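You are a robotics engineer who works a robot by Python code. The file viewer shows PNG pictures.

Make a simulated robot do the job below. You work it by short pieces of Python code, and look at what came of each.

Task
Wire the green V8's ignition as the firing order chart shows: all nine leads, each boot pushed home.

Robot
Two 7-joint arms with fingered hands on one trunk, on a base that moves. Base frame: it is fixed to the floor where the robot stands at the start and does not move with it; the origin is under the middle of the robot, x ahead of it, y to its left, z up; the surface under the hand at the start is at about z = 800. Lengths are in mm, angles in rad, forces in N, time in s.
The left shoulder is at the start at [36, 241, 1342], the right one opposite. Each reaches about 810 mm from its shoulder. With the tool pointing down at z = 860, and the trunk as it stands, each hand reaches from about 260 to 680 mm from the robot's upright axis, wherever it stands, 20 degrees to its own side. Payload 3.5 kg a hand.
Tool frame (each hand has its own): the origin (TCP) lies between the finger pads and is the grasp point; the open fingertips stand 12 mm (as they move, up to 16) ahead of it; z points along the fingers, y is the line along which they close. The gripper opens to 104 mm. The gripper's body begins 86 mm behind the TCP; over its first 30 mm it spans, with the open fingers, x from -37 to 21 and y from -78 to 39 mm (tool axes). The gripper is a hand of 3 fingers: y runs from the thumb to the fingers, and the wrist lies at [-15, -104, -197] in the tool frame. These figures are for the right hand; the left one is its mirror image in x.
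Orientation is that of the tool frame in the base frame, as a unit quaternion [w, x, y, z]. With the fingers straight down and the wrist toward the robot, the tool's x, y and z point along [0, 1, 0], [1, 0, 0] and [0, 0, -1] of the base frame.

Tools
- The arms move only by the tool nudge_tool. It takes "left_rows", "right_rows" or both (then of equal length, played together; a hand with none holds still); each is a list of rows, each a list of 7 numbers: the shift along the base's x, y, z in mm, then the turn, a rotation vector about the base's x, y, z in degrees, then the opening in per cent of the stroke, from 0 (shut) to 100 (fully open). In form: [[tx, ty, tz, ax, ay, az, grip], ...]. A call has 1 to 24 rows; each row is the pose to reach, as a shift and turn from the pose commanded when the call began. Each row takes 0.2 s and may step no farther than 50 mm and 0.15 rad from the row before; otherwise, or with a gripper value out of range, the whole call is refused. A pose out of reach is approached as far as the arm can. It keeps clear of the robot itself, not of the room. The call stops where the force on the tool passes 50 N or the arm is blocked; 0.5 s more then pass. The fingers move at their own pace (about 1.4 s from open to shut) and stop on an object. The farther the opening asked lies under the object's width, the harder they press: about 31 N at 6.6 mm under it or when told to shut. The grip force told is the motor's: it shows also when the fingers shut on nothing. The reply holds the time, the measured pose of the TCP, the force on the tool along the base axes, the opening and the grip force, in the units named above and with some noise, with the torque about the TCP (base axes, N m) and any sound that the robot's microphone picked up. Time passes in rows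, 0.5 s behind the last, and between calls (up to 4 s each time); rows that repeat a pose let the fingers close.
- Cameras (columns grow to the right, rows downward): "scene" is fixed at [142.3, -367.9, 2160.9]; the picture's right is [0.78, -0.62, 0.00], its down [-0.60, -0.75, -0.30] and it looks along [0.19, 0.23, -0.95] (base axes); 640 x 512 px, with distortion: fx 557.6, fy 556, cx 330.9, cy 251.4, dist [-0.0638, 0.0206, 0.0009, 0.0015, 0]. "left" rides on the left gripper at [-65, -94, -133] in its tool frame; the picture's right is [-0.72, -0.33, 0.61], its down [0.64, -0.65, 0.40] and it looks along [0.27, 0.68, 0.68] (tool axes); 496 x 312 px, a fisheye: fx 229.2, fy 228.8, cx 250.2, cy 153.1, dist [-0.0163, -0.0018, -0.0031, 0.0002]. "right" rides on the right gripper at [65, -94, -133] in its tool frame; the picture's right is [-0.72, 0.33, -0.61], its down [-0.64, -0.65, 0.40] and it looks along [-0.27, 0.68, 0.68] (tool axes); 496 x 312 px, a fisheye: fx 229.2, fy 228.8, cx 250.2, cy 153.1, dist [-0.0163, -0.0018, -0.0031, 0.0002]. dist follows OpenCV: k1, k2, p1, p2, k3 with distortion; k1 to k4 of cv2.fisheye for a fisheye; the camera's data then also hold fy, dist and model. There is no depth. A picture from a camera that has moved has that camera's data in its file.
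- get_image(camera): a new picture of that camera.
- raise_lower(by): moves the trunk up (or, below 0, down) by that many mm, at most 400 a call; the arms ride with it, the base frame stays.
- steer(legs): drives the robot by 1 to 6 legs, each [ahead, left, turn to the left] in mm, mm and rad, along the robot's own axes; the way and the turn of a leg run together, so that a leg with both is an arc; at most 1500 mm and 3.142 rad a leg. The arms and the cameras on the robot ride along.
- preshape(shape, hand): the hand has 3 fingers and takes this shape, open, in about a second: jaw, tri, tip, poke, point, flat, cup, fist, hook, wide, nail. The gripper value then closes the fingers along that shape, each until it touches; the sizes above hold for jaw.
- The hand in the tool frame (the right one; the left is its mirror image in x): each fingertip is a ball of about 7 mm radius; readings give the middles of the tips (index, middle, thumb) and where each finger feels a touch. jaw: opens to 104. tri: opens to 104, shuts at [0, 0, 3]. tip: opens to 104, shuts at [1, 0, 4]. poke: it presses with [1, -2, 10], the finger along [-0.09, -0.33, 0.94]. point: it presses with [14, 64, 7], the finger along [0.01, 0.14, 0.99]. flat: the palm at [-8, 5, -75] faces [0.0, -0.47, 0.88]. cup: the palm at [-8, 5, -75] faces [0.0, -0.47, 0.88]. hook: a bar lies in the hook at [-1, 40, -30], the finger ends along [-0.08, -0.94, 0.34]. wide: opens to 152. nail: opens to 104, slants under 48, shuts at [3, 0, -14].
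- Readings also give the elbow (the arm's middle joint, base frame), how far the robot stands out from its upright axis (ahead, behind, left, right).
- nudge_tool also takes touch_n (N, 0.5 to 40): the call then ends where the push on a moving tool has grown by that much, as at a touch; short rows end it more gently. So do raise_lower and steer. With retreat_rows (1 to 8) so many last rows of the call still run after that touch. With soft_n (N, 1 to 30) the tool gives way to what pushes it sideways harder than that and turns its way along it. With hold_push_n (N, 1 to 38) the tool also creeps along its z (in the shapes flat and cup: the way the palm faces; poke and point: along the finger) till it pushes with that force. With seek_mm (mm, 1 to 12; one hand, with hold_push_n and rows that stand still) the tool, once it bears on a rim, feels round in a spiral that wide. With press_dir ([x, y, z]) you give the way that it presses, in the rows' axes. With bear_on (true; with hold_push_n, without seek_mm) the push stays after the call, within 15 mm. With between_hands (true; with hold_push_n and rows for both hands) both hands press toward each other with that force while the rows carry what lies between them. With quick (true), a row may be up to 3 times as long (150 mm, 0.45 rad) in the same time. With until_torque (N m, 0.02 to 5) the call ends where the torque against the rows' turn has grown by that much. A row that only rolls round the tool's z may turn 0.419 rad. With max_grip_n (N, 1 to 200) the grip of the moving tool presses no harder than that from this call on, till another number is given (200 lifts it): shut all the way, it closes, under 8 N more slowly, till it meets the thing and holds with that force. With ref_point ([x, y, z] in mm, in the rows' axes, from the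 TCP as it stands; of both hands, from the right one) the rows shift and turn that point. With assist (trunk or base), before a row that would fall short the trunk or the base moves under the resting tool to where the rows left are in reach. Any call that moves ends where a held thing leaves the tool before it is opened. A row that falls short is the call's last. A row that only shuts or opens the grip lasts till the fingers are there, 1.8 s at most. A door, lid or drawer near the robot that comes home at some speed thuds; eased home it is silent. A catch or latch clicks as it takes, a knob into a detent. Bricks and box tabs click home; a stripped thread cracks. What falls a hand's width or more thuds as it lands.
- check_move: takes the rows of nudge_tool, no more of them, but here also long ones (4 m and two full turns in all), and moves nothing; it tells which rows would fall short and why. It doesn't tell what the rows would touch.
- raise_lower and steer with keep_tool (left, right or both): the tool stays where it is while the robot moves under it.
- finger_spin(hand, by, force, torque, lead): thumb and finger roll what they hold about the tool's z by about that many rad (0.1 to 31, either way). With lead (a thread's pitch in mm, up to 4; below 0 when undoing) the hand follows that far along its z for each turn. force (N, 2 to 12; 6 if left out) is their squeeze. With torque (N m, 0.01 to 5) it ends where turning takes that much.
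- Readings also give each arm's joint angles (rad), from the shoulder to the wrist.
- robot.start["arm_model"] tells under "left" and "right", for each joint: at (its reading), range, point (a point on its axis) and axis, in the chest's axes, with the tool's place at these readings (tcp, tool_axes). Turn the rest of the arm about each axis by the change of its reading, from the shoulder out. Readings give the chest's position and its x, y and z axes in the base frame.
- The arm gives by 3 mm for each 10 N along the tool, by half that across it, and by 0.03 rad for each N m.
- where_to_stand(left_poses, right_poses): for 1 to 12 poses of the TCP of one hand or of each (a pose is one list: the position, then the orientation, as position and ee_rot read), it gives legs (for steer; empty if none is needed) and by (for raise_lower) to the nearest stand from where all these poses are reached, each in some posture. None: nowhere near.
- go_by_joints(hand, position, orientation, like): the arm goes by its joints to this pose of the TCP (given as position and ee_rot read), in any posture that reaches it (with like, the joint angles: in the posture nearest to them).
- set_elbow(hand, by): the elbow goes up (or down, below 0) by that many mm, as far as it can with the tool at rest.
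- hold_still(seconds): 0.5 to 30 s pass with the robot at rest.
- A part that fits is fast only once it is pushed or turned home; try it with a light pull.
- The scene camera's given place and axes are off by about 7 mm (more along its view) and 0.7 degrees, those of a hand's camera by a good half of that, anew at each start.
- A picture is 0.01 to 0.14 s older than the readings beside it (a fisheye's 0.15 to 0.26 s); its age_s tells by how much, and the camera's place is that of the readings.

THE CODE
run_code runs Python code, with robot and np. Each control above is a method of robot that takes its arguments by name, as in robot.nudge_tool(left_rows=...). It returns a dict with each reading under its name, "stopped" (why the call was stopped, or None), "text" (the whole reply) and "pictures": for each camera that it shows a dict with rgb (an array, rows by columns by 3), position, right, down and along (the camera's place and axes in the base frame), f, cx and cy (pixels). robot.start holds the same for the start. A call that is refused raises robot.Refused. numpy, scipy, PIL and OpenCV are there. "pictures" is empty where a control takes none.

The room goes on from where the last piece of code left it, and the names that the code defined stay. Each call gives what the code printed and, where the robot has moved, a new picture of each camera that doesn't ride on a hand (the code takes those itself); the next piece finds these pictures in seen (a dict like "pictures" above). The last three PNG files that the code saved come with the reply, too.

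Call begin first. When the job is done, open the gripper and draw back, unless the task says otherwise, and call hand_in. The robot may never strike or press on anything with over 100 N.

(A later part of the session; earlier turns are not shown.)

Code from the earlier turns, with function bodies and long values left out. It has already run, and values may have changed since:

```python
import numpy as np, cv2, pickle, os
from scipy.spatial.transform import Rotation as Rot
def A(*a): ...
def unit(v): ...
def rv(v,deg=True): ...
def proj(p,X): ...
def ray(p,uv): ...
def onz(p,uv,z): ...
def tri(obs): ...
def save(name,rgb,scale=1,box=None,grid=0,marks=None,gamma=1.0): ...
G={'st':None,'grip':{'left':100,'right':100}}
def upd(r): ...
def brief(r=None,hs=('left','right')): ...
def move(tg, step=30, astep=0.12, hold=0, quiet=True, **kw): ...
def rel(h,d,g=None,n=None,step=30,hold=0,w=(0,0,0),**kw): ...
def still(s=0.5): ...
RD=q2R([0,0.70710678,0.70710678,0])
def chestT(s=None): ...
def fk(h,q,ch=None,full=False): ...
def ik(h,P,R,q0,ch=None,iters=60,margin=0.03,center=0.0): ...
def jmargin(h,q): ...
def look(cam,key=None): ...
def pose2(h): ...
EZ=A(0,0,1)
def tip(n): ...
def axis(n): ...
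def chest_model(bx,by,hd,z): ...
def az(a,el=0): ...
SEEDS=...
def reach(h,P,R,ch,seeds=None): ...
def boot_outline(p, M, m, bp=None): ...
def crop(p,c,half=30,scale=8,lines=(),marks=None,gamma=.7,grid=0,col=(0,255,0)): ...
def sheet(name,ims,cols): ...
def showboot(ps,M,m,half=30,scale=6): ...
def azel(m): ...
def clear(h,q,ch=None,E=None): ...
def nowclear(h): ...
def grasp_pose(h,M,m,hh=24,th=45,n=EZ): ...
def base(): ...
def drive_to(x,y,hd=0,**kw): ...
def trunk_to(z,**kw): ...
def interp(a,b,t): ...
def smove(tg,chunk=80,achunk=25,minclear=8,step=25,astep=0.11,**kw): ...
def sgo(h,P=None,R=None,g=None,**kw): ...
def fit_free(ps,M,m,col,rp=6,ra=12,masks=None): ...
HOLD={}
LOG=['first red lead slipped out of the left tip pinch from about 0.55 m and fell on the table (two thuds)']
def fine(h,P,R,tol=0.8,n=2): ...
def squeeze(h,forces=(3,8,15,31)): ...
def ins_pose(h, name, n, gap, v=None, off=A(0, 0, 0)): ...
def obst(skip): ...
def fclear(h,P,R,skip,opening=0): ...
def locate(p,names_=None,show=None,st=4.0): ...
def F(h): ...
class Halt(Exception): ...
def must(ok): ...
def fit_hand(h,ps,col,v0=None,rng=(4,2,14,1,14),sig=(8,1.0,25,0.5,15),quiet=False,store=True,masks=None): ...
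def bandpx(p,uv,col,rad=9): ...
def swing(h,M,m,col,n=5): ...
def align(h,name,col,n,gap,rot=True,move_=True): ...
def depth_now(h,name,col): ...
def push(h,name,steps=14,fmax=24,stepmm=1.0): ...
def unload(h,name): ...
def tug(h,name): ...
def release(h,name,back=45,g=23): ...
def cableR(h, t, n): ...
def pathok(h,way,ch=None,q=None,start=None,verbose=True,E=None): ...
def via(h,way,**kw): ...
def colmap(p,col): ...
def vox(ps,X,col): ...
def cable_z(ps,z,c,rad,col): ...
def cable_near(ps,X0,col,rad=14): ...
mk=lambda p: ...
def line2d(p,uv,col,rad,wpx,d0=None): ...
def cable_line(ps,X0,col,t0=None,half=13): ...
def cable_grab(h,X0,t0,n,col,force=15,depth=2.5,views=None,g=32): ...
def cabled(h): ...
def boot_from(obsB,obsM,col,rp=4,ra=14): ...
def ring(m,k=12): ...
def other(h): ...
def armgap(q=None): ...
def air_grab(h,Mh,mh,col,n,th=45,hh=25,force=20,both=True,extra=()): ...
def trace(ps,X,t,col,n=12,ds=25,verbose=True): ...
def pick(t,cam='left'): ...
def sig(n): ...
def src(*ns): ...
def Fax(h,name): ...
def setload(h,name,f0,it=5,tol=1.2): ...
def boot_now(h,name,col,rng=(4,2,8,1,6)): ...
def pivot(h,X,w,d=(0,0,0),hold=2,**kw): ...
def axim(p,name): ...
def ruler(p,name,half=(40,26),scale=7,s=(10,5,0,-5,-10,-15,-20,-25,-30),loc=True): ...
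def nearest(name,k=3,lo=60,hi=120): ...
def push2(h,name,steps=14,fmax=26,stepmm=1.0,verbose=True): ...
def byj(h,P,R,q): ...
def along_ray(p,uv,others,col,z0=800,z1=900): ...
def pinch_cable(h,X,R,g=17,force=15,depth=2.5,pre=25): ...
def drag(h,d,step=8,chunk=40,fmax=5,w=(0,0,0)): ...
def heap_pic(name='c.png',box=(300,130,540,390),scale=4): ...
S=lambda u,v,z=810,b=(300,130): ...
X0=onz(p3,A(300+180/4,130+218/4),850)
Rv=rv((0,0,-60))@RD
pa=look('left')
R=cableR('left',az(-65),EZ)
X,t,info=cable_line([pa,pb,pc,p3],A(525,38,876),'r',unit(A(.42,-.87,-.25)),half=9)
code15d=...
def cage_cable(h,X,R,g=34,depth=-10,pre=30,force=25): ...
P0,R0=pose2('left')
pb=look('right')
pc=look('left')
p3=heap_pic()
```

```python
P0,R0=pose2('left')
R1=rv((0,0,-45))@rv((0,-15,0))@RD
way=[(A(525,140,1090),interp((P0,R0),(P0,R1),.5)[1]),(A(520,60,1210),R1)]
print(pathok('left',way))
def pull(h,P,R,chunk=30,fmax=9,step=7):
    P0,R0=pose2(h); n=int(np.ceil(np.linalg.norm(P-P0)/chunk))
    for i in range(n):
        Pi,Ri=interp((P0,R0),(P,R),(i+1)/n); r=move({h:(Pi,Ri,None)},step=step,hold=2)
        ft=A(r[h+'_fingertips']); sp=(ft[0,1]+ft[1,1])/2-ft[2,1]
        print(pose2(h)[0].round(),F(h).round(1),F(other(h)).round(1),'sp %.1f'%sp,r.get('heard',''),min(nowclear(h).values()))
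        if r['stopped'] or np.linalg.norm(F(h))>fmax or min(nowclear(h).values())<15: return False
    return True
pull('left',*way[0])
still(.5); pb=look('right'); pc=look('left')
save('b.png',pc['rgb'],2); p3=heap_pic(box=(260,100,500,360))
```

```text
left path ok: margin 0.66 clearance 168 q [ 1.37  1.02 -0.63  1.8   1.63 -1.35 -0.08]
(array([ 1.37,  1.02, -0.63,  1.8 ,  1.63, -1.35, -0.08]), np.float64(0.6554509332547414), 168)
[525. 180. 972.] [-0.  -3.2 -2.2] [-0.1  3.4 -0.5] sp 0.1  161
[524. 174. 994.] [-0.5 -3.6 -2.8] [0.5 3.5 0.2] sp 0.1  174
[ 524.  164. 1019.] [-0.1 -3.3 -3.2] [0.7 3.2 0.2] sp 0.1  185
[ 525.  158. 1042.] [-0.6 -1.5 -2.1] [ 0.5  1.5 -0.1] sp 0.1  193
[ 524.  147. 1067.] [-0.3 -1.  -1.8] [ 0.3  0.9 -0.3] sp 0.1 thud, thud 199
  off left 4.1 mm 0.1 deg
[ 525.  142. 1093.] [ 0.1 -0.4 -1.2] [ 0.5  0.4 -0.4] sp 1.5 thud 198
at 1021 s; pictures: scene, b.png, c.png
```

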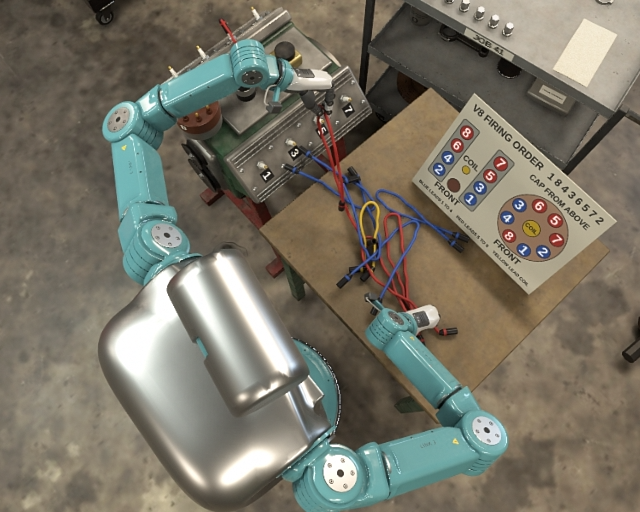

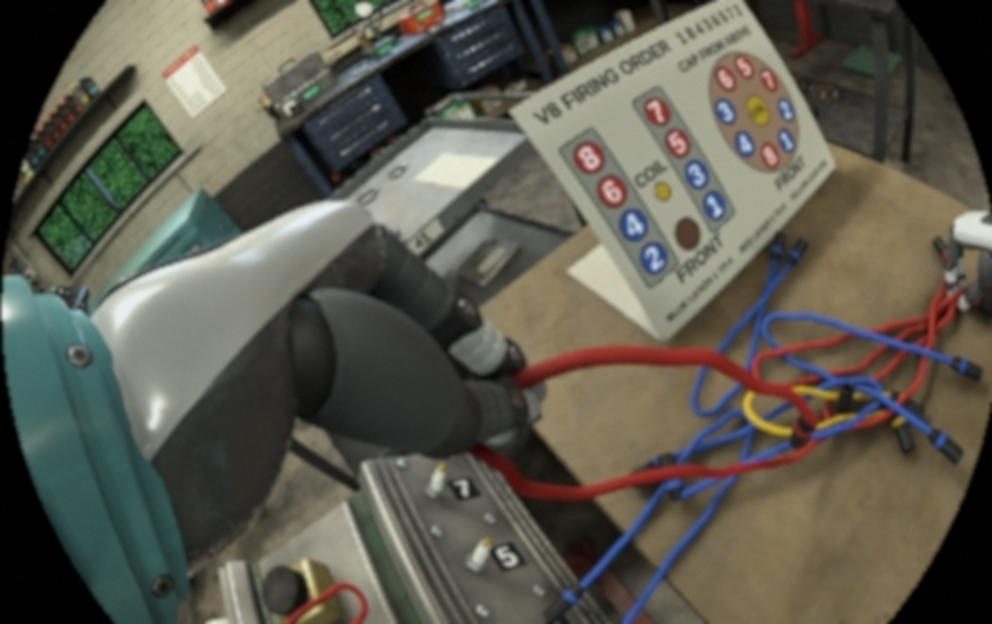

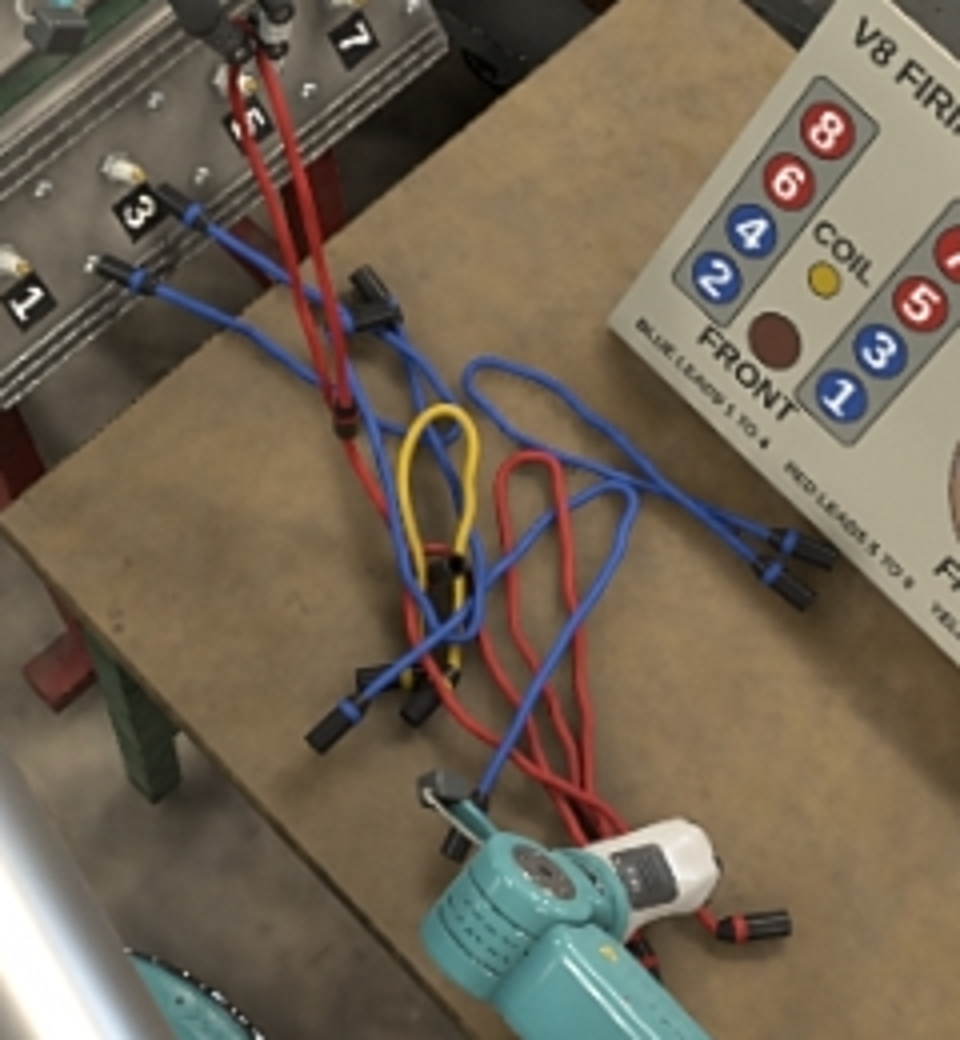

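```python
LOG.append('while red lead 5 was pulled from the heap, ends of blue leads were lifted and dropped back on the table (3 thuds)')
pull('left',A(515,50,1230),R1,chunk=28)
still(.5); pb=look('right'); pc=look('left')
save('b.png',pc['rgb'],2); p3=heap_pic(box=(260,100,500,360))
```

```text
[ 523.  127. 1116.] [-0.1 -0.1 -1. ] [ 0.   0.5 -0.4] sp 1.5  195
[ 521.  111. 1138.] [-0.5 -0.6 -1.4] [-0.1  0.8 -0.3] sp 1.5  194
[ 518.   96. 1163.] [-0.4 -0.4 -1.9] [-0.1  1.  -1.2] sp -0.7  194
[ 520.   81. 1183.] [-0.2 -0.8 -2. ] [ 0.2  0.4 -0.7] sp -0.7  195
[ 514.   65. 1208.] [ 0.  -0.8 -1.8] [ 0.4  1.  -0.5] sp -0.7  199
[ 514.   52. 1228.] [ 0.3 -0.3 -1.6] [ 0.4  0.8 -0.1] sp -0.7  206
at 1034 s; pictures: scene, b.png, c.png
```

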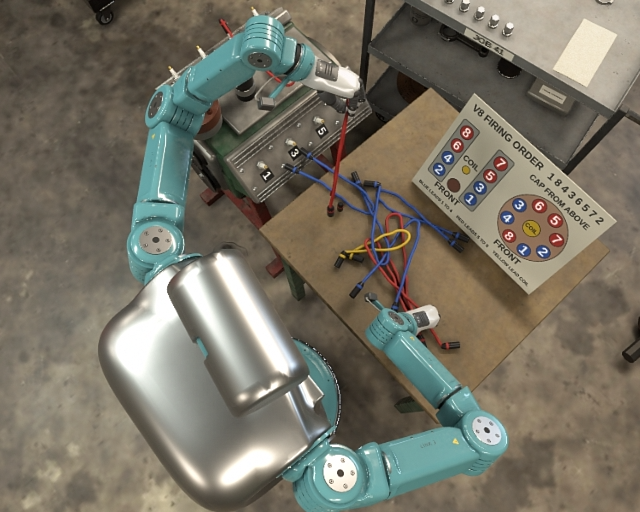

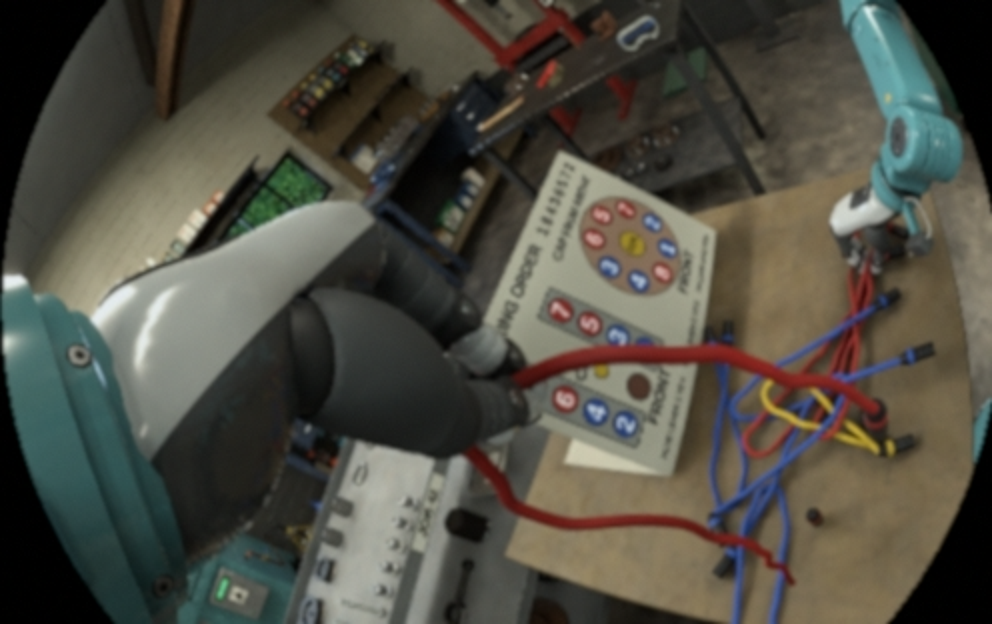

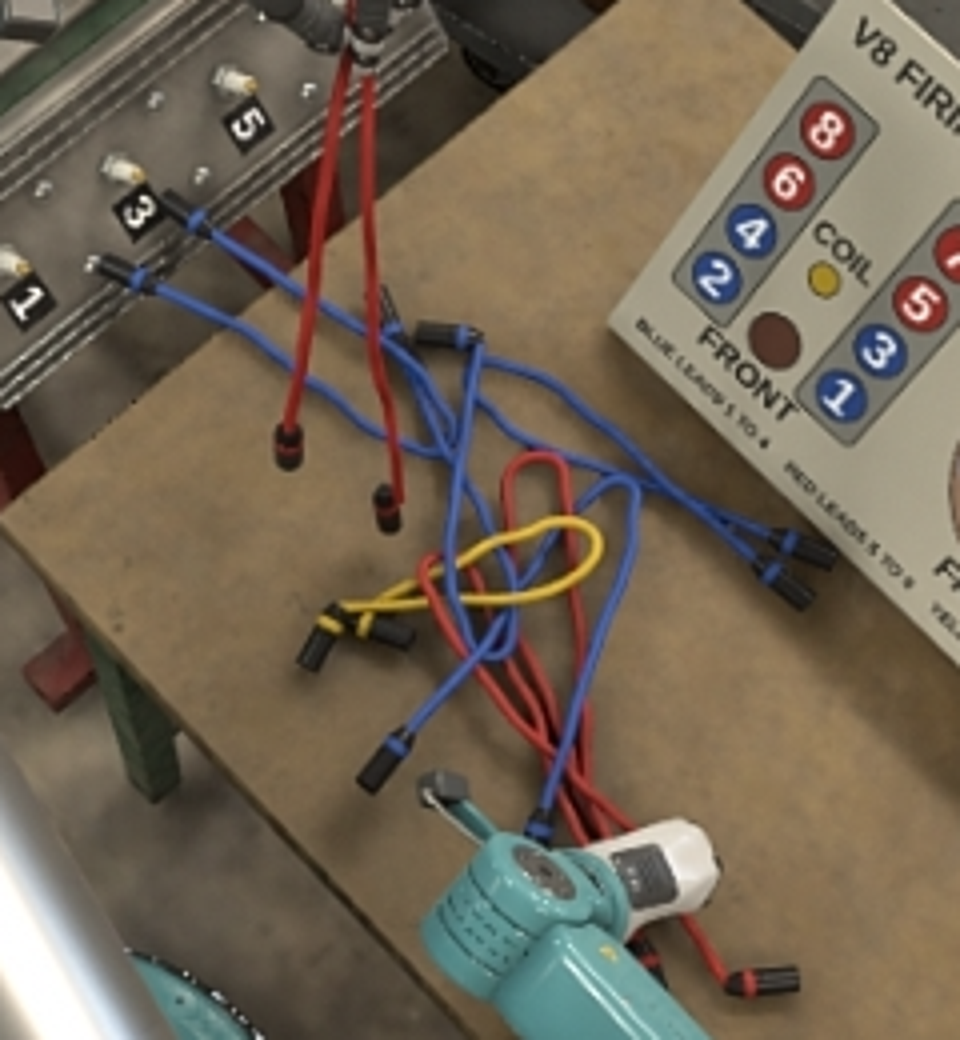

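```python
still(3); pd=look('left'); p4=look('scene')
sheet('a.png',[crop(pc,(400,270),40,7),crop(pd,(400,270),40,7),crop(p3,(347,218),28,10),crop(p4,(347,218),28,10)],2)
```

```text
at 1042 s; pictures: scene, a.png
```

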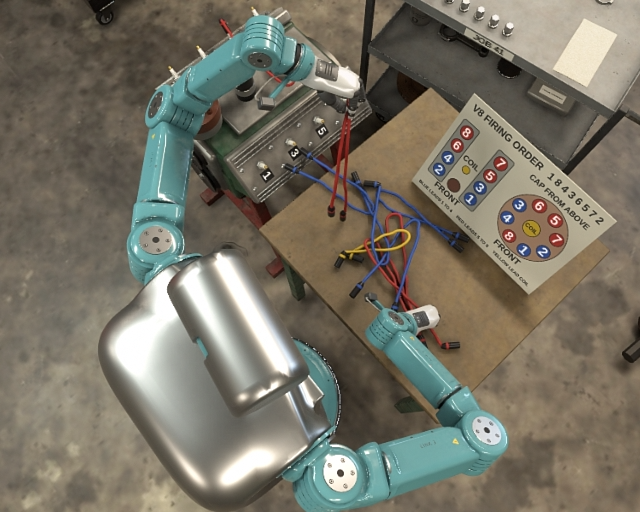

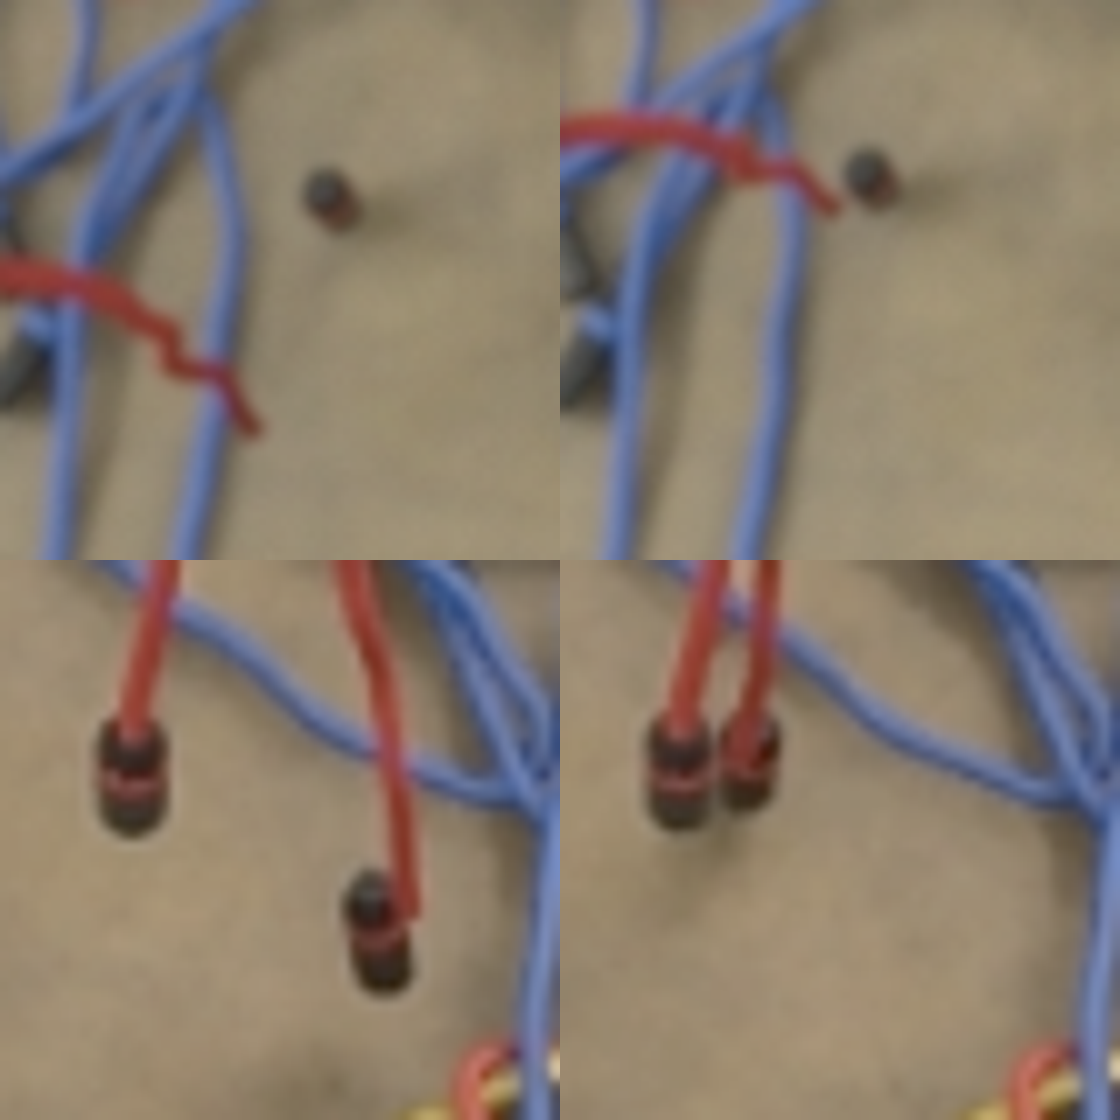

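```python
rel('right',(0,0,0),g=36,hold=1,max_grip_n=200); rel('right',(0,0,50),n=5); rel('right',(20,-40,110))
upd(robot.preshape(shape='tip',hand='right')); G['grip']['right']=36; rel('right',(0,0,0))
v0=A(25,-1.3,45,0,0)
for a in range(135,271,15):
    n=az(a); out=[]
    P_,R_=ins_pose('right','c5',n,-12,v0); P2,R2=ins_pose('right','c5',n,-17.5,A(37,-1,45,0,0))
    for by,zt in ((400,1450),(500,1450),(600,1450),(700,1450),(600,1520)):
        ch=chest_model(10,by,0,zt); r=reach('right',P_,R_,ch); out.append(None if r is None else round(float(r[1]),2))
    print(a,fclear('right',P_,R_,'c5'),fclear('right',P2,R2,'c5',6),out)
ax=axis('p5'); e1=unit(A(-1,0,0)-ax*(-ax[0])); e2=np.cross(ax,e1); e2*=np.sign(e2[2])
for a in (30,45,60,75,90,105):
    n=np.cos(np.radians(a))*e1+np.sin(np.radians(a))*e2; P_,R_=ins_pose('right','p5',n,-12,v0); out=[]
    for by,zt in ((400,1340),(500,1340),(600,1340),(500,1400),(500,1270)):
        ch=chest_model(10,by,0,zt); r=reach('right',P_,R_,ch); out.append(None if r is None else (round(float(r[1]),2),min(clear('right',r[0],ch).values())))
    print('p5',a,out)
```

```text
135 (-4.6, 'c6') (-0.8, 'c6') [0.47, 0.62, 0.55, 0.51, 0.85]
150 (-12.5, 'c6') (-8.7, 'c6') [0.61, 0.62, 0.52, 0.53, 0.81]
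165 (-6.8, 'c6') (-10.0, 'c6') [0.74, 0.59, 0.53, 0.6, 0.83]
180 (-2.9, 'c6') (-5.3, 'c6') [0.74, 0.61, 0.6, 0.71, 0.9]
195 (2.2, 'c6') (-0.9, 'c6') [0.77, 0.68, 0.7, 0.85, 1.0]
210 (6.4, 'c6') (2.6, 'c6') [0.62, 0.61, 0.74, 0.89, 1.01]
225 (9.2, 'c6') (7.1, 'c6') [0.48, 0.58, 0.73, 0.83, 0.89]
240 (11.3, 'c0') (10.4, 'c0') [0.56, 0.65, 0.74, 0.79, 0.83]
255 (14.6, 'c0') (13.5, 'c0') [0.66, 0.7, 0.74, 0.55, 0.55]
270 (12.3, 'c7') (16.4, 'c0') [0.49, 0.63, 0.38, 0.22, None]
p5 30 [(0.82, 41), (0.58, 41), None, None, (1.14, 41)]
p5 45 [(0.9, 57), (0.92, 57), (0.54, 57), None, (1.15, 57)]
p5 60 [(0.91, 66), (1.07, 66), (0.83, 66), (0.61, 66), (1.06, 66)]
p5 75 [(0.85, 66), (1.04, 66), (0.91, 66), (0.69, 66), (1.06, 66)]
p5 90 [(0.74, 66), (0.94, 66), (0.84, 66), (0.56, 66), (1.07, 66)]
p5 105 [(0.59, 66), (0.76, 66), (0.58, 66), None, (0.86, 66)]
at 1054 s; pictures: scene
```

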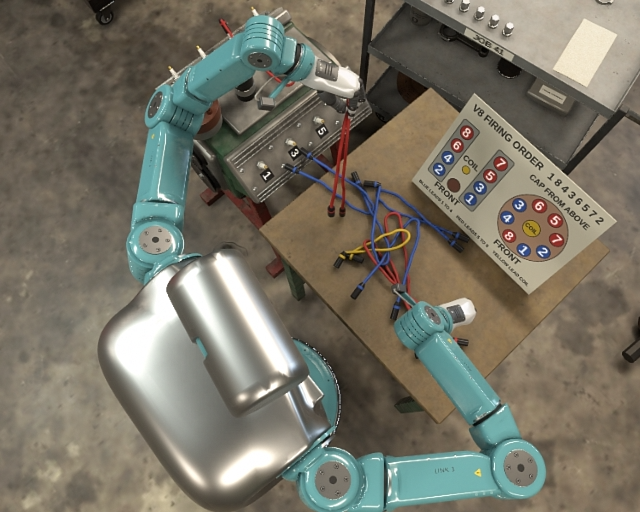

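```python
def HR(h,yaw,pitch): return rv((0,0,yaw))@rv((0,-pitch,0))@RD
res=[]
for by in (420,480):
  for zt in (1500,1540):
    ch=chest_model(10,by,0,zt)
    P_,R_=ins_pose('right','c5',az(240),-17,v0); qi=reach('right',P_,R_,ch)
    row=[]
    for yaw in (-75,-55,-35,-15):
        for pitch in (30,45,60):
            r=reach('left',A(378,400,1400),HR('left',yaw,pitch),ch)
            if r is not None: row.append((yaw,pitch,round(float(r[1]),2)))
    print(by,zt,'ins',None if qi is None else round(qi[1],2),row)
```

```text
420 1500 ins 0.71 [(-75, 30, 0.33), (-75, 45, 0.29), (-75, 60, 0.32), (-55, 30, 0.12), (-55, 45, 0.05), (-55, 60, 0.08), (-35, 30, 0.03), (-15, 30, 0.09), (-15, 60, 0.05)]
420 1540 ins 0.63 [(-75, 30, 0.34), (-75, 45, 0.33), (-75, 60, 0.39), (-55, 30, 0.13), (-55, 45, 0.09), (-55, 60, 0.15), (-35, 30, 0.04), (-35, 60, 0.05), (-15, 30, 0.09), (-15, 45, 0.06), (-15, 60, 0.12)]
480 1500 ins 0.74 [(-75, 30, 0.41), (-75, 45, 0.35), (-75, 60, 0.38), (-55, 30, 0.23), (-55, 45, 0.15), (-55, 60, 0.17), (-35, 30, 0.18), (-35, 45, 0.09), (-35, 60, 0.11), (-15, 30, 0.21), (-15, 45, 0.21), (-15, 60, 0.24)]
480 1540 ins 0.77 [(-75, 30, 0.42), (-75, 45, 0.39), (-75, 60, 0.44), (-55, 30, 0.24), (-55, 45, 0.18), (-55, 60, 0.23), (-35, 30, 0.19), (-35, 45, 0.13), (-35, 60, 0.18), (-15, 30, 0.17), (-15, 45, 0.25), (-15, 60, 0.3)]
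at 1054 s; pictures: none, as the robot has not moved
```

```python
must(sgo('right',A(450,-440,1000),RD))
trunk_to(1540); brief()
RH=HR('left',-75,35)
b=base()
via('left',[(A(b[0]+420,b[1]-60,1490),RH)],step=15)
drive_to(10,495); brief()
via('left',[(A(385,365,1430),RH)],step=10)
still(3); pl=look('left'); pr=look('right'); print(armgap())
save('a.png',pl['rgb'],2); save('b.png',pr['rgb'],2)
```

```text
off right 4.6 mm 0.1 deg
L [ 516.1   51.5 1537.3] F [0.7, 0.0, -0.4] T [0.01, -0.01, -0.01] w 0.0 gf 24.7 q [1.26, 0.784, -0.466, 1.639, 1.454, -1.545, -0.129]
R [ 448.7 -437.3 1308.4] F [0.0, 0.1, -0.9] T [0.0, 0.02, 0.0] w 37.4 gf 0.0 q [0.967, 1.03, -0.983, 2.225, 0.798, -1.477, 1.061]
  t 1060.4 stopped None base [10.3, -199.2, 0.01] chest [13.9, -199.0, 1536.7] {}
left path ok: margin 0.56 clearance 471 q [ 1.15  0.42 -0.85  1.92  1.39 -0.93 -0.05]
  off left 5.0 mm 0.4 deg
L [ 433.4  412.  1486.5] F [0.1, -0.5, -0.5] T [0.02, -0.06, -0.02] w 0.0 gf 25.3 q [1.018, 0.295, -0.67, 1.92, 1.297, -1.108, -0.103]
R [ 448.4  232.5 1307.3] F [-0.5, 0.1, -0.7] T [-0.01, 0.0, -0.05] w 37.4 gf 0.1 q [0.97, 1.03, -0.983, 2.227, 0.799, -1.478, 1.061]
  t 1074.6 stopped None base [16.1, 481.8, -0.011] chest [20.3, 480.8, 1536.6] {'left_mean force': [-0.15, 0.06, -0.51], 'right_mean force': [-0.16, 0.1, 0.17]}
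left path ok: margin 0.44 clearance 447 q [ 0.91  0.27 -0.86  2.07  1.01 -0.99  0.1 ]
(56, 'palm', 'cam')
at 1082 s; pictures: scene, a.png, b.png
```

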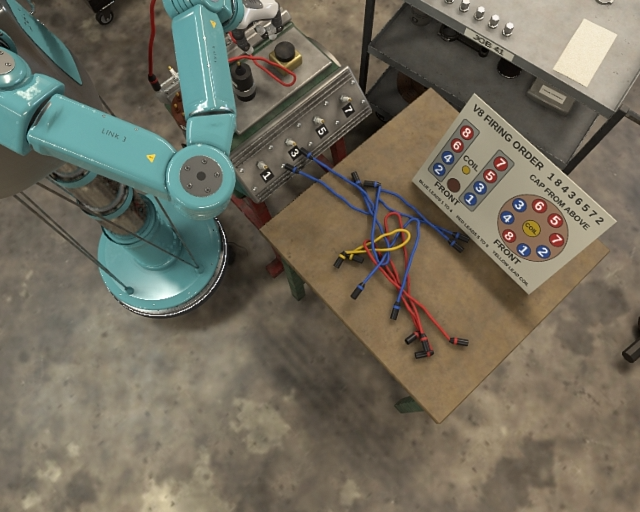

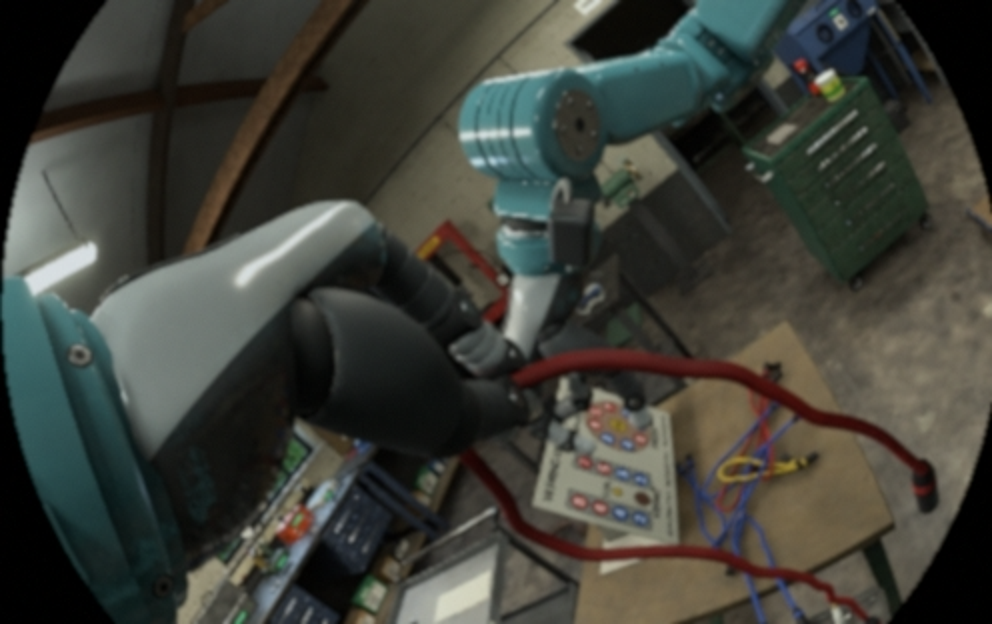

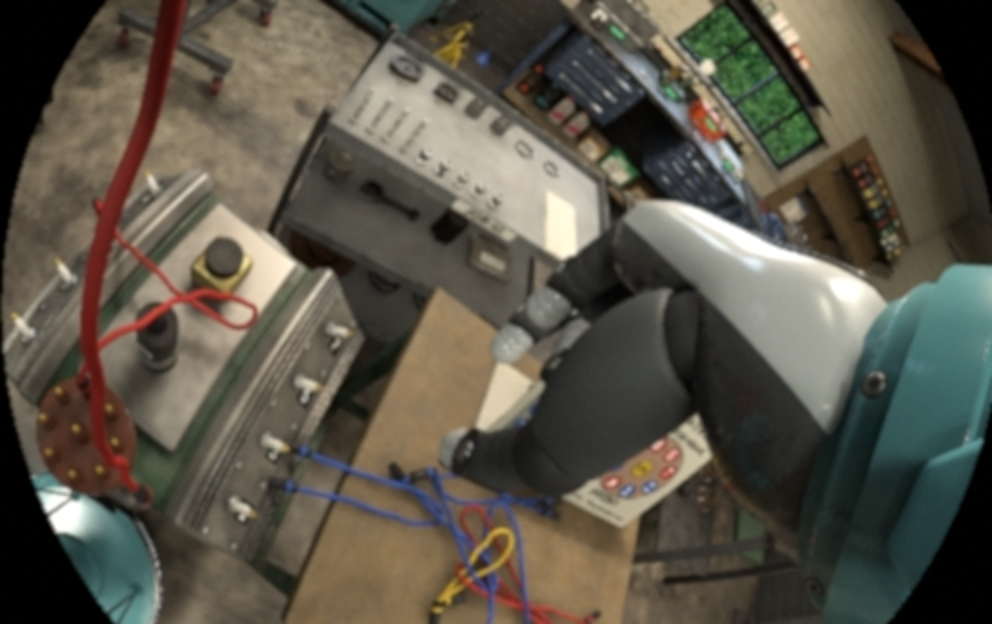

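```python
code16='''
def plan(h,way,ch=None,q=None,start=None,verbose=True):
    q=A(G['st'][h+'_joint angles']) if q is None else q; cur=start or pose2(h); ch=ch or chestT(); mg=9; cl=999; ag=999
    for li,w in enumerate(way):
        n=max(1,int(np.linalg.norm(w[0]-cur[0])/35),int(np.linalg.norm(Rot.from_matrix(w[1]@cur[1].T).as_rotvec())/0.2))
        for i in range(n):
            P,R=interp(cur,w,(i+1)/n); q,e,a=ik(h,P,R,q,ch,iters=22,center=0.1,margin=0.02)
            if e>2 or a>0.02:
                if verbose: print(h,'path fails in leg',li,P.round(),q.round(2))
                return None
            mg=min(mg,jmargin(h,q).min()); cl=min(cl,min(clear(h,q,ch).values())); ag=min(ag,armgap({h:q})[0])
        cur=w
    if verbose: print(h,'path: margin %.2f clear %d armgap %d'%(mg,cl,ag),q.round(1))
    return q,mg,cl,ag
def via(h,way,mingap=25,**kw):
    r=plan(h,way)
    if r is None or r[2]<8 or r[3]<mingap: raise Halt('no path')
    for P,R in way: must(sgo(h,P,R,**kw))
'''
exec(code16); open('lib16.py','w').write(code16)
B,res=tri([(pr,A(145,497)/2-.5),(pl,A(884,630)/2-.5)]); print(B,res)
Bs=[pl['position']+ray(pl,A(925,490)/2-.5)*d for d in (300,340,380)]; print(Bs)
n5=az(240); M=B+A(0,0,-30.5)
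Pg,Rg=grasp_pose('right',M,A(0,0,-1.),hh=25,th=45,n=n5)
Pv=Pg+n5*35+A(0,0,25)-Rg[:,1]*45
P0,R0=pose2('right')
via('right',[(A(440,215,1130),interp((P0,R0),(P0,Rg),.6)[1]),(Pv+n5*40+A(0,0,20),Rg),(Pv,Rg)])
still(2); pr=look('right'); pl=look('left'); save('b.png',pr['rgb'],2,marks=[proj(pr,B)[0]])
```

```text
[327.09 341.13 975.8 ] [[-1.19  3.17]
 [-2.8   1.79]]
[array([ 258.4 ,  342.62, 1224.17]), array([ 255.13,  322.9 , 1189.52]), array([ 251.86,  303.18, 1154.88])]
right path fails in leg 2 [347. 286. 998.] [ 0.26  0.58 -0.61  1.12  1.68 -1.38 -2.98]
Traceback (most recent call last):
  File "code161", line 27, in <module>
    via('right',[(A(440,215,1130),interp((P0,R0),(P0,Rg),.6)[1]),(Pv+n5*40+A(0,0,20),Rg),(Pv,Rg)])
    ~~~^^^^^^^^^^^^^^^^^^^^^^^^^^^^^^^^^^^^^^^^^^^^^^^^^^^^^^^^^^^^^^^^^^^^^^^^^^^^^^^^^^^^^^^^^^^
Halt: no path
at 1082 s; pictures: none, as the robot has not moved
```

```python
via('left',[(A(430,385,1430),RH)],step=6)
M=A(376,355,1015); Pg,Rg=grasp_pose('right',M,A(0,0,-1.),hh=25,th=45,n=n5)
def allik(h,P,R,ch=None):
    out=[]
    for s in SEEDS+[A(0.5,0.5,-0.5,1.3,1.7,-1.2,-2.2),A(1.2,0.7,-1.8,1.3,0,0.4,0)]:
        q,e,a=ik(h,P,R,s,ch or chestT(),iters=45,center=0.15)
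        if e<1.5 and a<0.01 and not any(np.abs(q-o[0]).max()<0.3 for o in out): out.append((q,round(float(jmargin(h,q).min()),2),min(clear(h,q,ch).values()),armgap({h:q})[0]))
    return sorted(out,key=lambda t:-t[1])
for o in allik('right',Pg,Rg): print(o)
for o in allik('right',*ins_pose('right','c5',n5,-17,v0)): print('ins',o)
print(G['st']['right_joint angles'])
```

```text
left path: margin 0.58 clear 456 armgap 96 [ 0.9  0.3 -0.8  1.9  1.2 -1.  -0.1]
(array([ 0.57,  0.66, -1.13,  1.26, -1.15,  1.1 ,  0.3 ]), 0.9, 123, 312)
(array([ 0.91,  0.69, -1.73,  1.26, -0.67,  0.88,  0.09]), 0.84, 123, 302)
(array([ 0.39,  0.55, -0.76,  1.26,  1.71, -1.3 , -2.78]), 0.22, 123, 313)
ins (array([ 0.78,  0.4 , -1.67,  0.91, -0.67,  0.89,  0.01]), 0.8, 40, 289)
ins (array([ 0.56,  0.37, -1.16,  0.91, -1.18,  1.06,  0.17]), 0.77, 40, 309)
ins (array([ 0.44,  0.29, -0.82,  0.91,  1.64, -1.21, -2.94]), 0.06, 40, 314)
ins (array([ 1.09,  0.22, -2.54,  0.91, -2.74, -0.84,  2.67]), 0.03, 40, 219)
[0.97, 1.03, -0.983, 2.227, 0.799, -1.478, 1.061]
at 1089 s; pictures: scene
```

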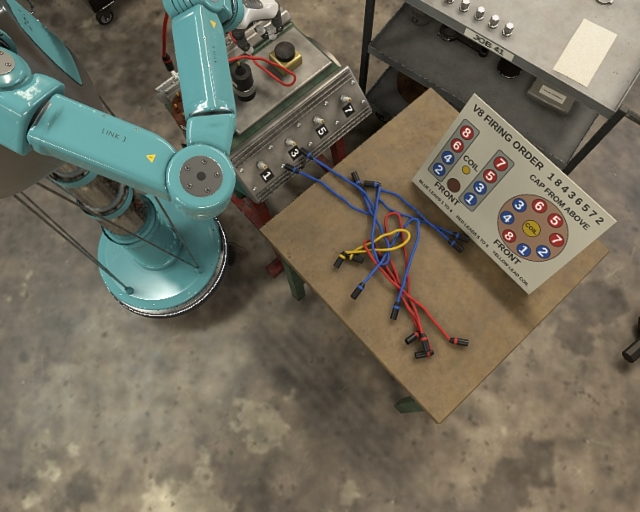

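```python
code16b='''
def allik(h,P,R,ch=None):
    out=[]
    for s in SEEDS+[A(0.5,0.5,-0.5,1.3,1.7,-1.2,-2.2),A(1.2,0.7,-1.8,1.3,0,0.4,0),A(.7,.6,-1.3,1.3,-1,1,.2)]:
        q,e,a=ik(h,P,R,s,ch or chestT(),iters=45,center=0.15)
        if e<1.5 and a<0.01 and not any(np.abs(q-o[0]).max()<0.3 for o in out): out.append((q,round(float(jmargin(h,q).min()),2),min(clear(h,q,ch).values()),armgap({h:q})[0]))
    return sorted(out,key=lambda t:-t[1])
def jgo(h,P,R,like,go_=True):
    q,e,a=ik(h,P,R,A(like),chestT(),iters=45,center=0.15); assert e<1.5
    q0=A(G['st'][h+'_joint angles']); qs=[q0+(q-q0)*t for t in np.linspace(0,1,13)]
    cl=min(min(clear(h,x).values()) for x in qs); ag=min(armgap({h:x})[0] for x in qs); Ps=np.array([fk(h,x)[0] for x in qs])
    print(h,'joint path clear',cl,'armgap',ag,'tcp box',Ps.min(0).round(),Ps.max(0).round())
    if go_:
        if cl<50 or ag<40: raise Halt('joint path')
        must(byj(h,P,R,q)); print(G['st'][h+'_joint angles'])
'''
exec(code16b); open('lib16.py','a').write(code16b)
via('right',[(A(450,170,1150),RD)])
jgo('right',A(440,190,1110),Rg,A(0.8,0.7,-1.4,1.5,-.9,1,.2))
Pv=Pg+n5*35+A(0,0,25)-Rg[:,1]*45
via('right',[(Pv+n5*40+A(0,0,20),Rg),(Pv,Rg)])
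still(2); pr=look('right'); pl=look('left'); save('b.png',pr['rgb'],2,marks=[proj(pr,M)[0]]); save('a.png',pl['rgb'],2,marks=[proj(pl,M)[0]])
```

```text
right path: margin 0.32 clear 327 armgap 127 [ 0.7  1.1 -1.1  2.   0.5 -0.9  1. ]
right joint path clear 273 armgap 232 tcp box [ 440.  170. 1110.] [ 579.  230. 1185.]
[0.918, 0.794, -1.368, 0.85, -0.808, 1.473, -0.01]
right path: margin 0.72 clear 175 armgap 321 [ 0.8  0.8 -1.4  1.2 -0.9  1.1  0.2]
at 1106 s; pictures: scene, b.png, a.png
```

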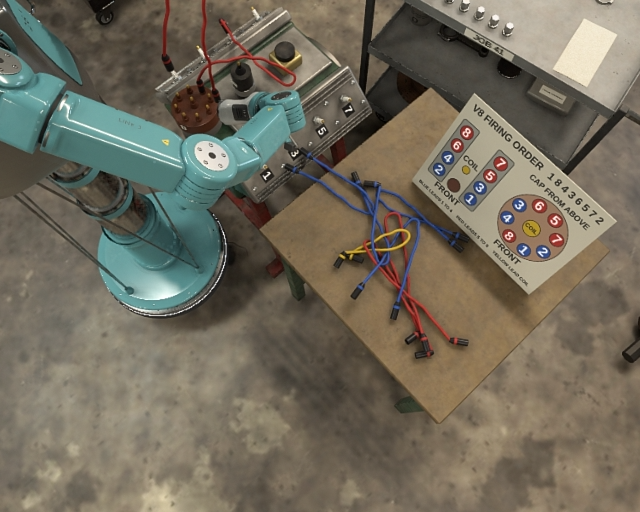

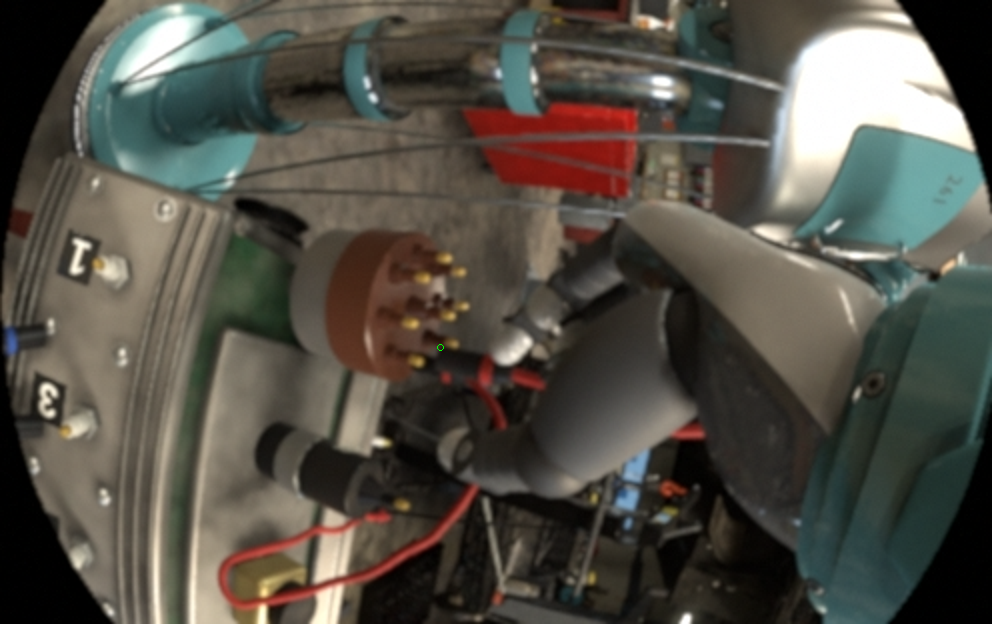

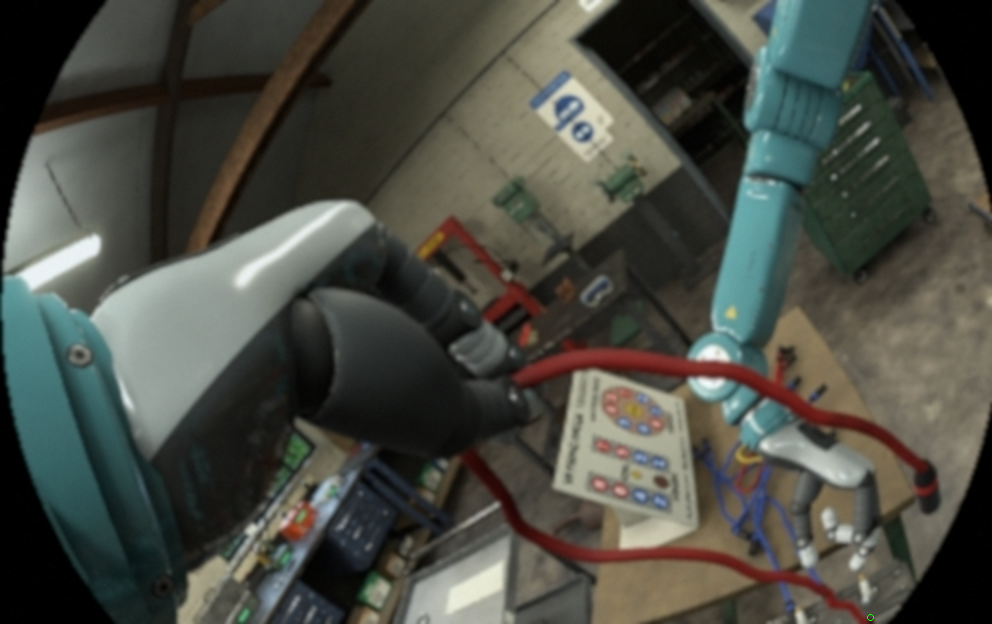

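```python
p3=look('scene')
B,res=tri([(pr,A(487,372)/2-.5),(p3,A(215.5,96))]); print(B,res)
M,m,s=fit_free([pr,p3],B+A(0,0,-30.5),A(0,0,-1.),'r',rp=6,ra=12); print(M,azel(m),s)
ims=showboot([pr],M,m,35,6)+showboot([p3],M,m,15,14)
Pg2,Rg2=grasp_pose('right',M,A(0,0,-1.),hh=25,th=45,n=az(185))
via('right',[(Pg2+az(185)*55+A(0,0,45)-Rg2[:,1]*40,Rg2)]); still(.7); pb=look('right')
M,m,s=fit_free([pr,pb],M,m,'r',rp=5,ra=10); print(M,azel(m),s)
sheet('a.png',ims+showboot([pr,pb],M,m,35,6),2)
```

```text
[ 381.09  363.27 1041.17] [[-0.22 -1.49]
 [ 1.83 -2.59]]
[ 379.4   371.08 1010.34] (45.5, -87.6) 27.383805629172432
right path: margin 0.45 clear 157 armgap 325 [ 0.8  1.  -2.   2.1 -0.8 -0.4  0.7]
[ 380.28  368.86 1011.2 ] (327.2, -88.8) 29.59167412224781
at 1110 s; pictures: scene, a.png
```

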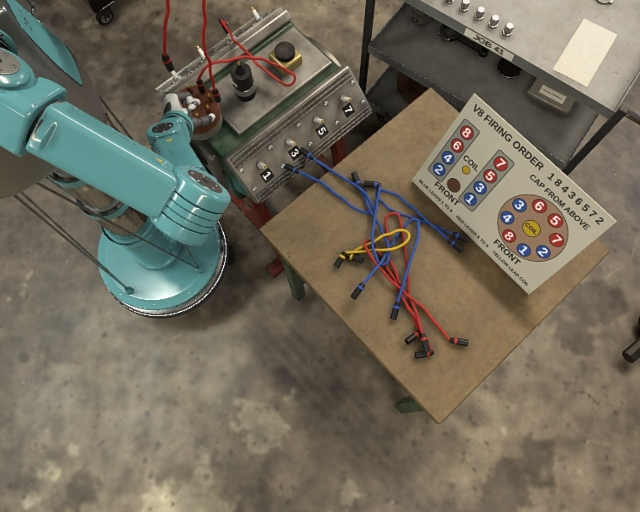

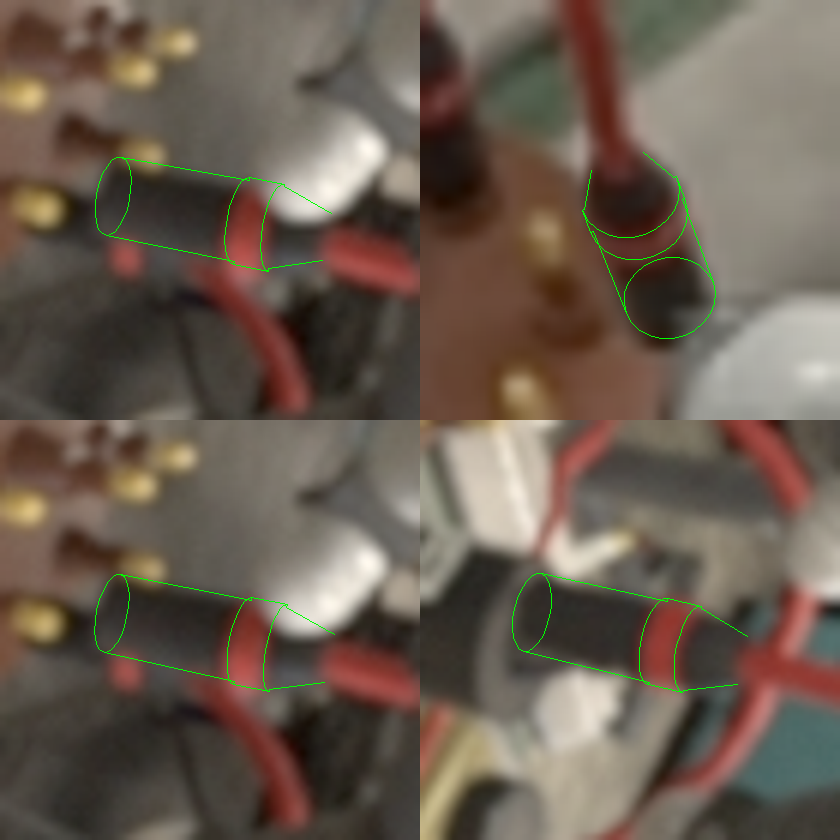

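```python
Pg,Rg=grasp_pose('right',M,m,hh=25,th=45,n=n5)
via('right',[(Pg+n5*60+A(0,0,25),Rg)]); print(G['st']['right_joint angles'])
r=air_grab('right',M,m,'r',n5,th=45,hh=25,force=20,both=False,extra=[pr,pb]); print(HOLD['right'],F('left'),F('right'))
```

```text
right path: margin 0.56 clear 157 armgap 321 [ 0.6  0.9 -1.2  1.5 -1.1  1.   0.3]
[0.616, 0.859, -1.269, 1.464, -1.04, 1.012, 0.281]
boot [ 380.09  369.29 1010.74] (231.6, -88.0) score 25.6 in tool [25.98 -1.28 46.8  -1.09  1.25]
4 right w 9.9 gf 3.8 tips [[2.0, 13.1, 5.0], [-9.2, -3.1, -53.1], [-0.2, -14.1, 3.3]] touch [[1.3, 8.6, 3.8], None, [-0.2, -7.8, 3.0]]
20 right w 7.8 gf 20.4 tips [[0.8, 11.7, 3.7], [-7.6, -1.7, -57.2], [0.2, -13.0, 2.2]] touch [[0.6, 8.3, 4.0], None, [0.2, -8.4, 3.1]]
right in hand: hh,off,theta,y,yaw [26.29 -2.25 45.27 -0.16  1.63] score 15.6 touch [[-0.3, 8.1, 3.9], None, [0.6, -8.3, 3.0]] 
[26.29 -2.25 45.27 -0.16  1.63] [ 0.33  0.14 -0.57] [0.5  0.15 0.  ]
at 1123 s; pictures: scene, a.png
```

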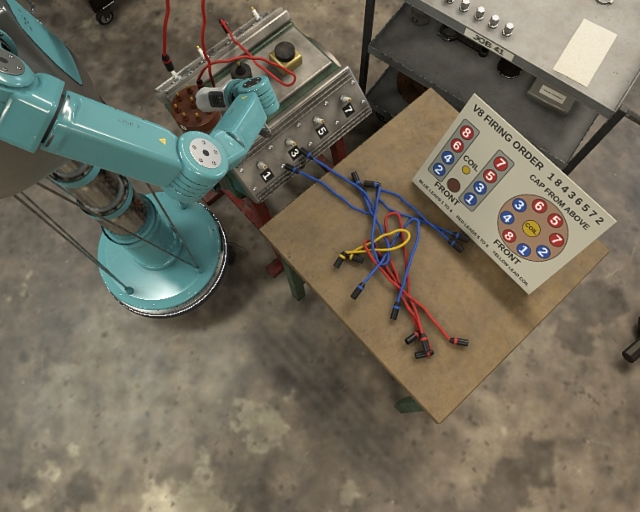

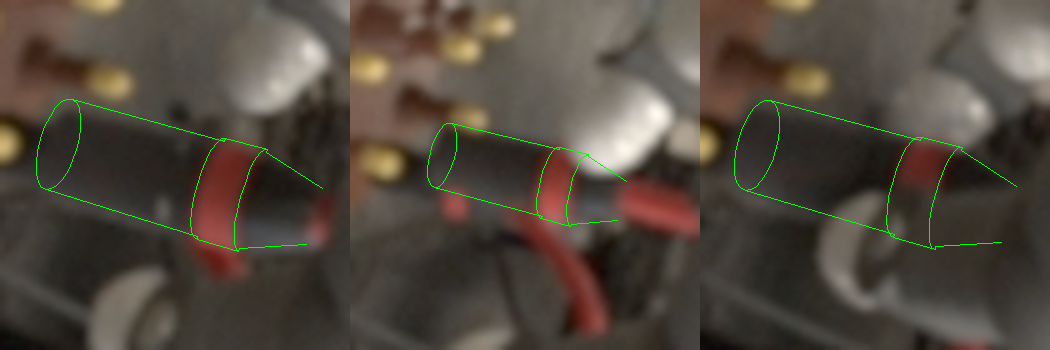

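```python
HOLD['right']=A(26.2,-1.8,46,0,1.2)
code16c='''
def both_to(h,P,R,extra=(0,0,0),step=10):
    o=other(h); d=P-pose2(h)[0]; Po,Ro=pose2(o)
    must(smove({h:(P,R,None),o:(Po+d+A(extra),Ro,None)},step=step))
def axim(p,name,T=None,half=(45,32),scale=6,gamma=.55,lines=()):
    T=tip(name) if T is None else T; a=axis(name)
    return crop(p,proj(p,T+a*5)[0],half,scale,gamma=gamma,lines=[proj(p,np.array([T-a*30,T+a*50]))]+list(lines),marks=[proj(p,T)[0]])
'''
exec(code16c); open('lib16.py','a').write(code16c)
rel('left',(0,0,-12),n=3)
P_,R_=ins_pose('right','c5',n5,32); both_to('right',P_,R_)
P_,R_=ins_pose('right','c5',n5,14); both_to('right',P_,R_,extra=(0,0,-22)); fine('right',P_,R_)
still(1); p=look('right'); M,m,v=fit_hand('right',[p],'r',rng=(3,2,6,1,5),sig=(3,1,5,.5,3),store=False)
Xf,ob,rs=locate(p); T=Xf('c5'); print(T-tip('c5'),rs)
sheet('a.png',[axim(p,'c5',T,lines=boot_outline(p,M,m)),crop(p,proj(p,T+EZ*5)[0],(45,32),6,gamma=.5)],2)
```

```text
right in hand: hh,off,theta,y,yaw [27.24 -1.45 47.95 -0.24  0.67] score 14.7 touch [[1.7, 7.6, 4.3], None, [1.3, -7.7, 3.0]] 
[1.41 0.98 1.54] {'coil': [-0.3, -0.1], 'c3': [0.2, 0.0], 'c8': [0.0, -0.0], 'c1': [-0.0, 0.1], 'c2': [0.1, 0.2], 'c7': [-0.1, -0.1]}
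at 1130 s; pictures: scene, a.png
```

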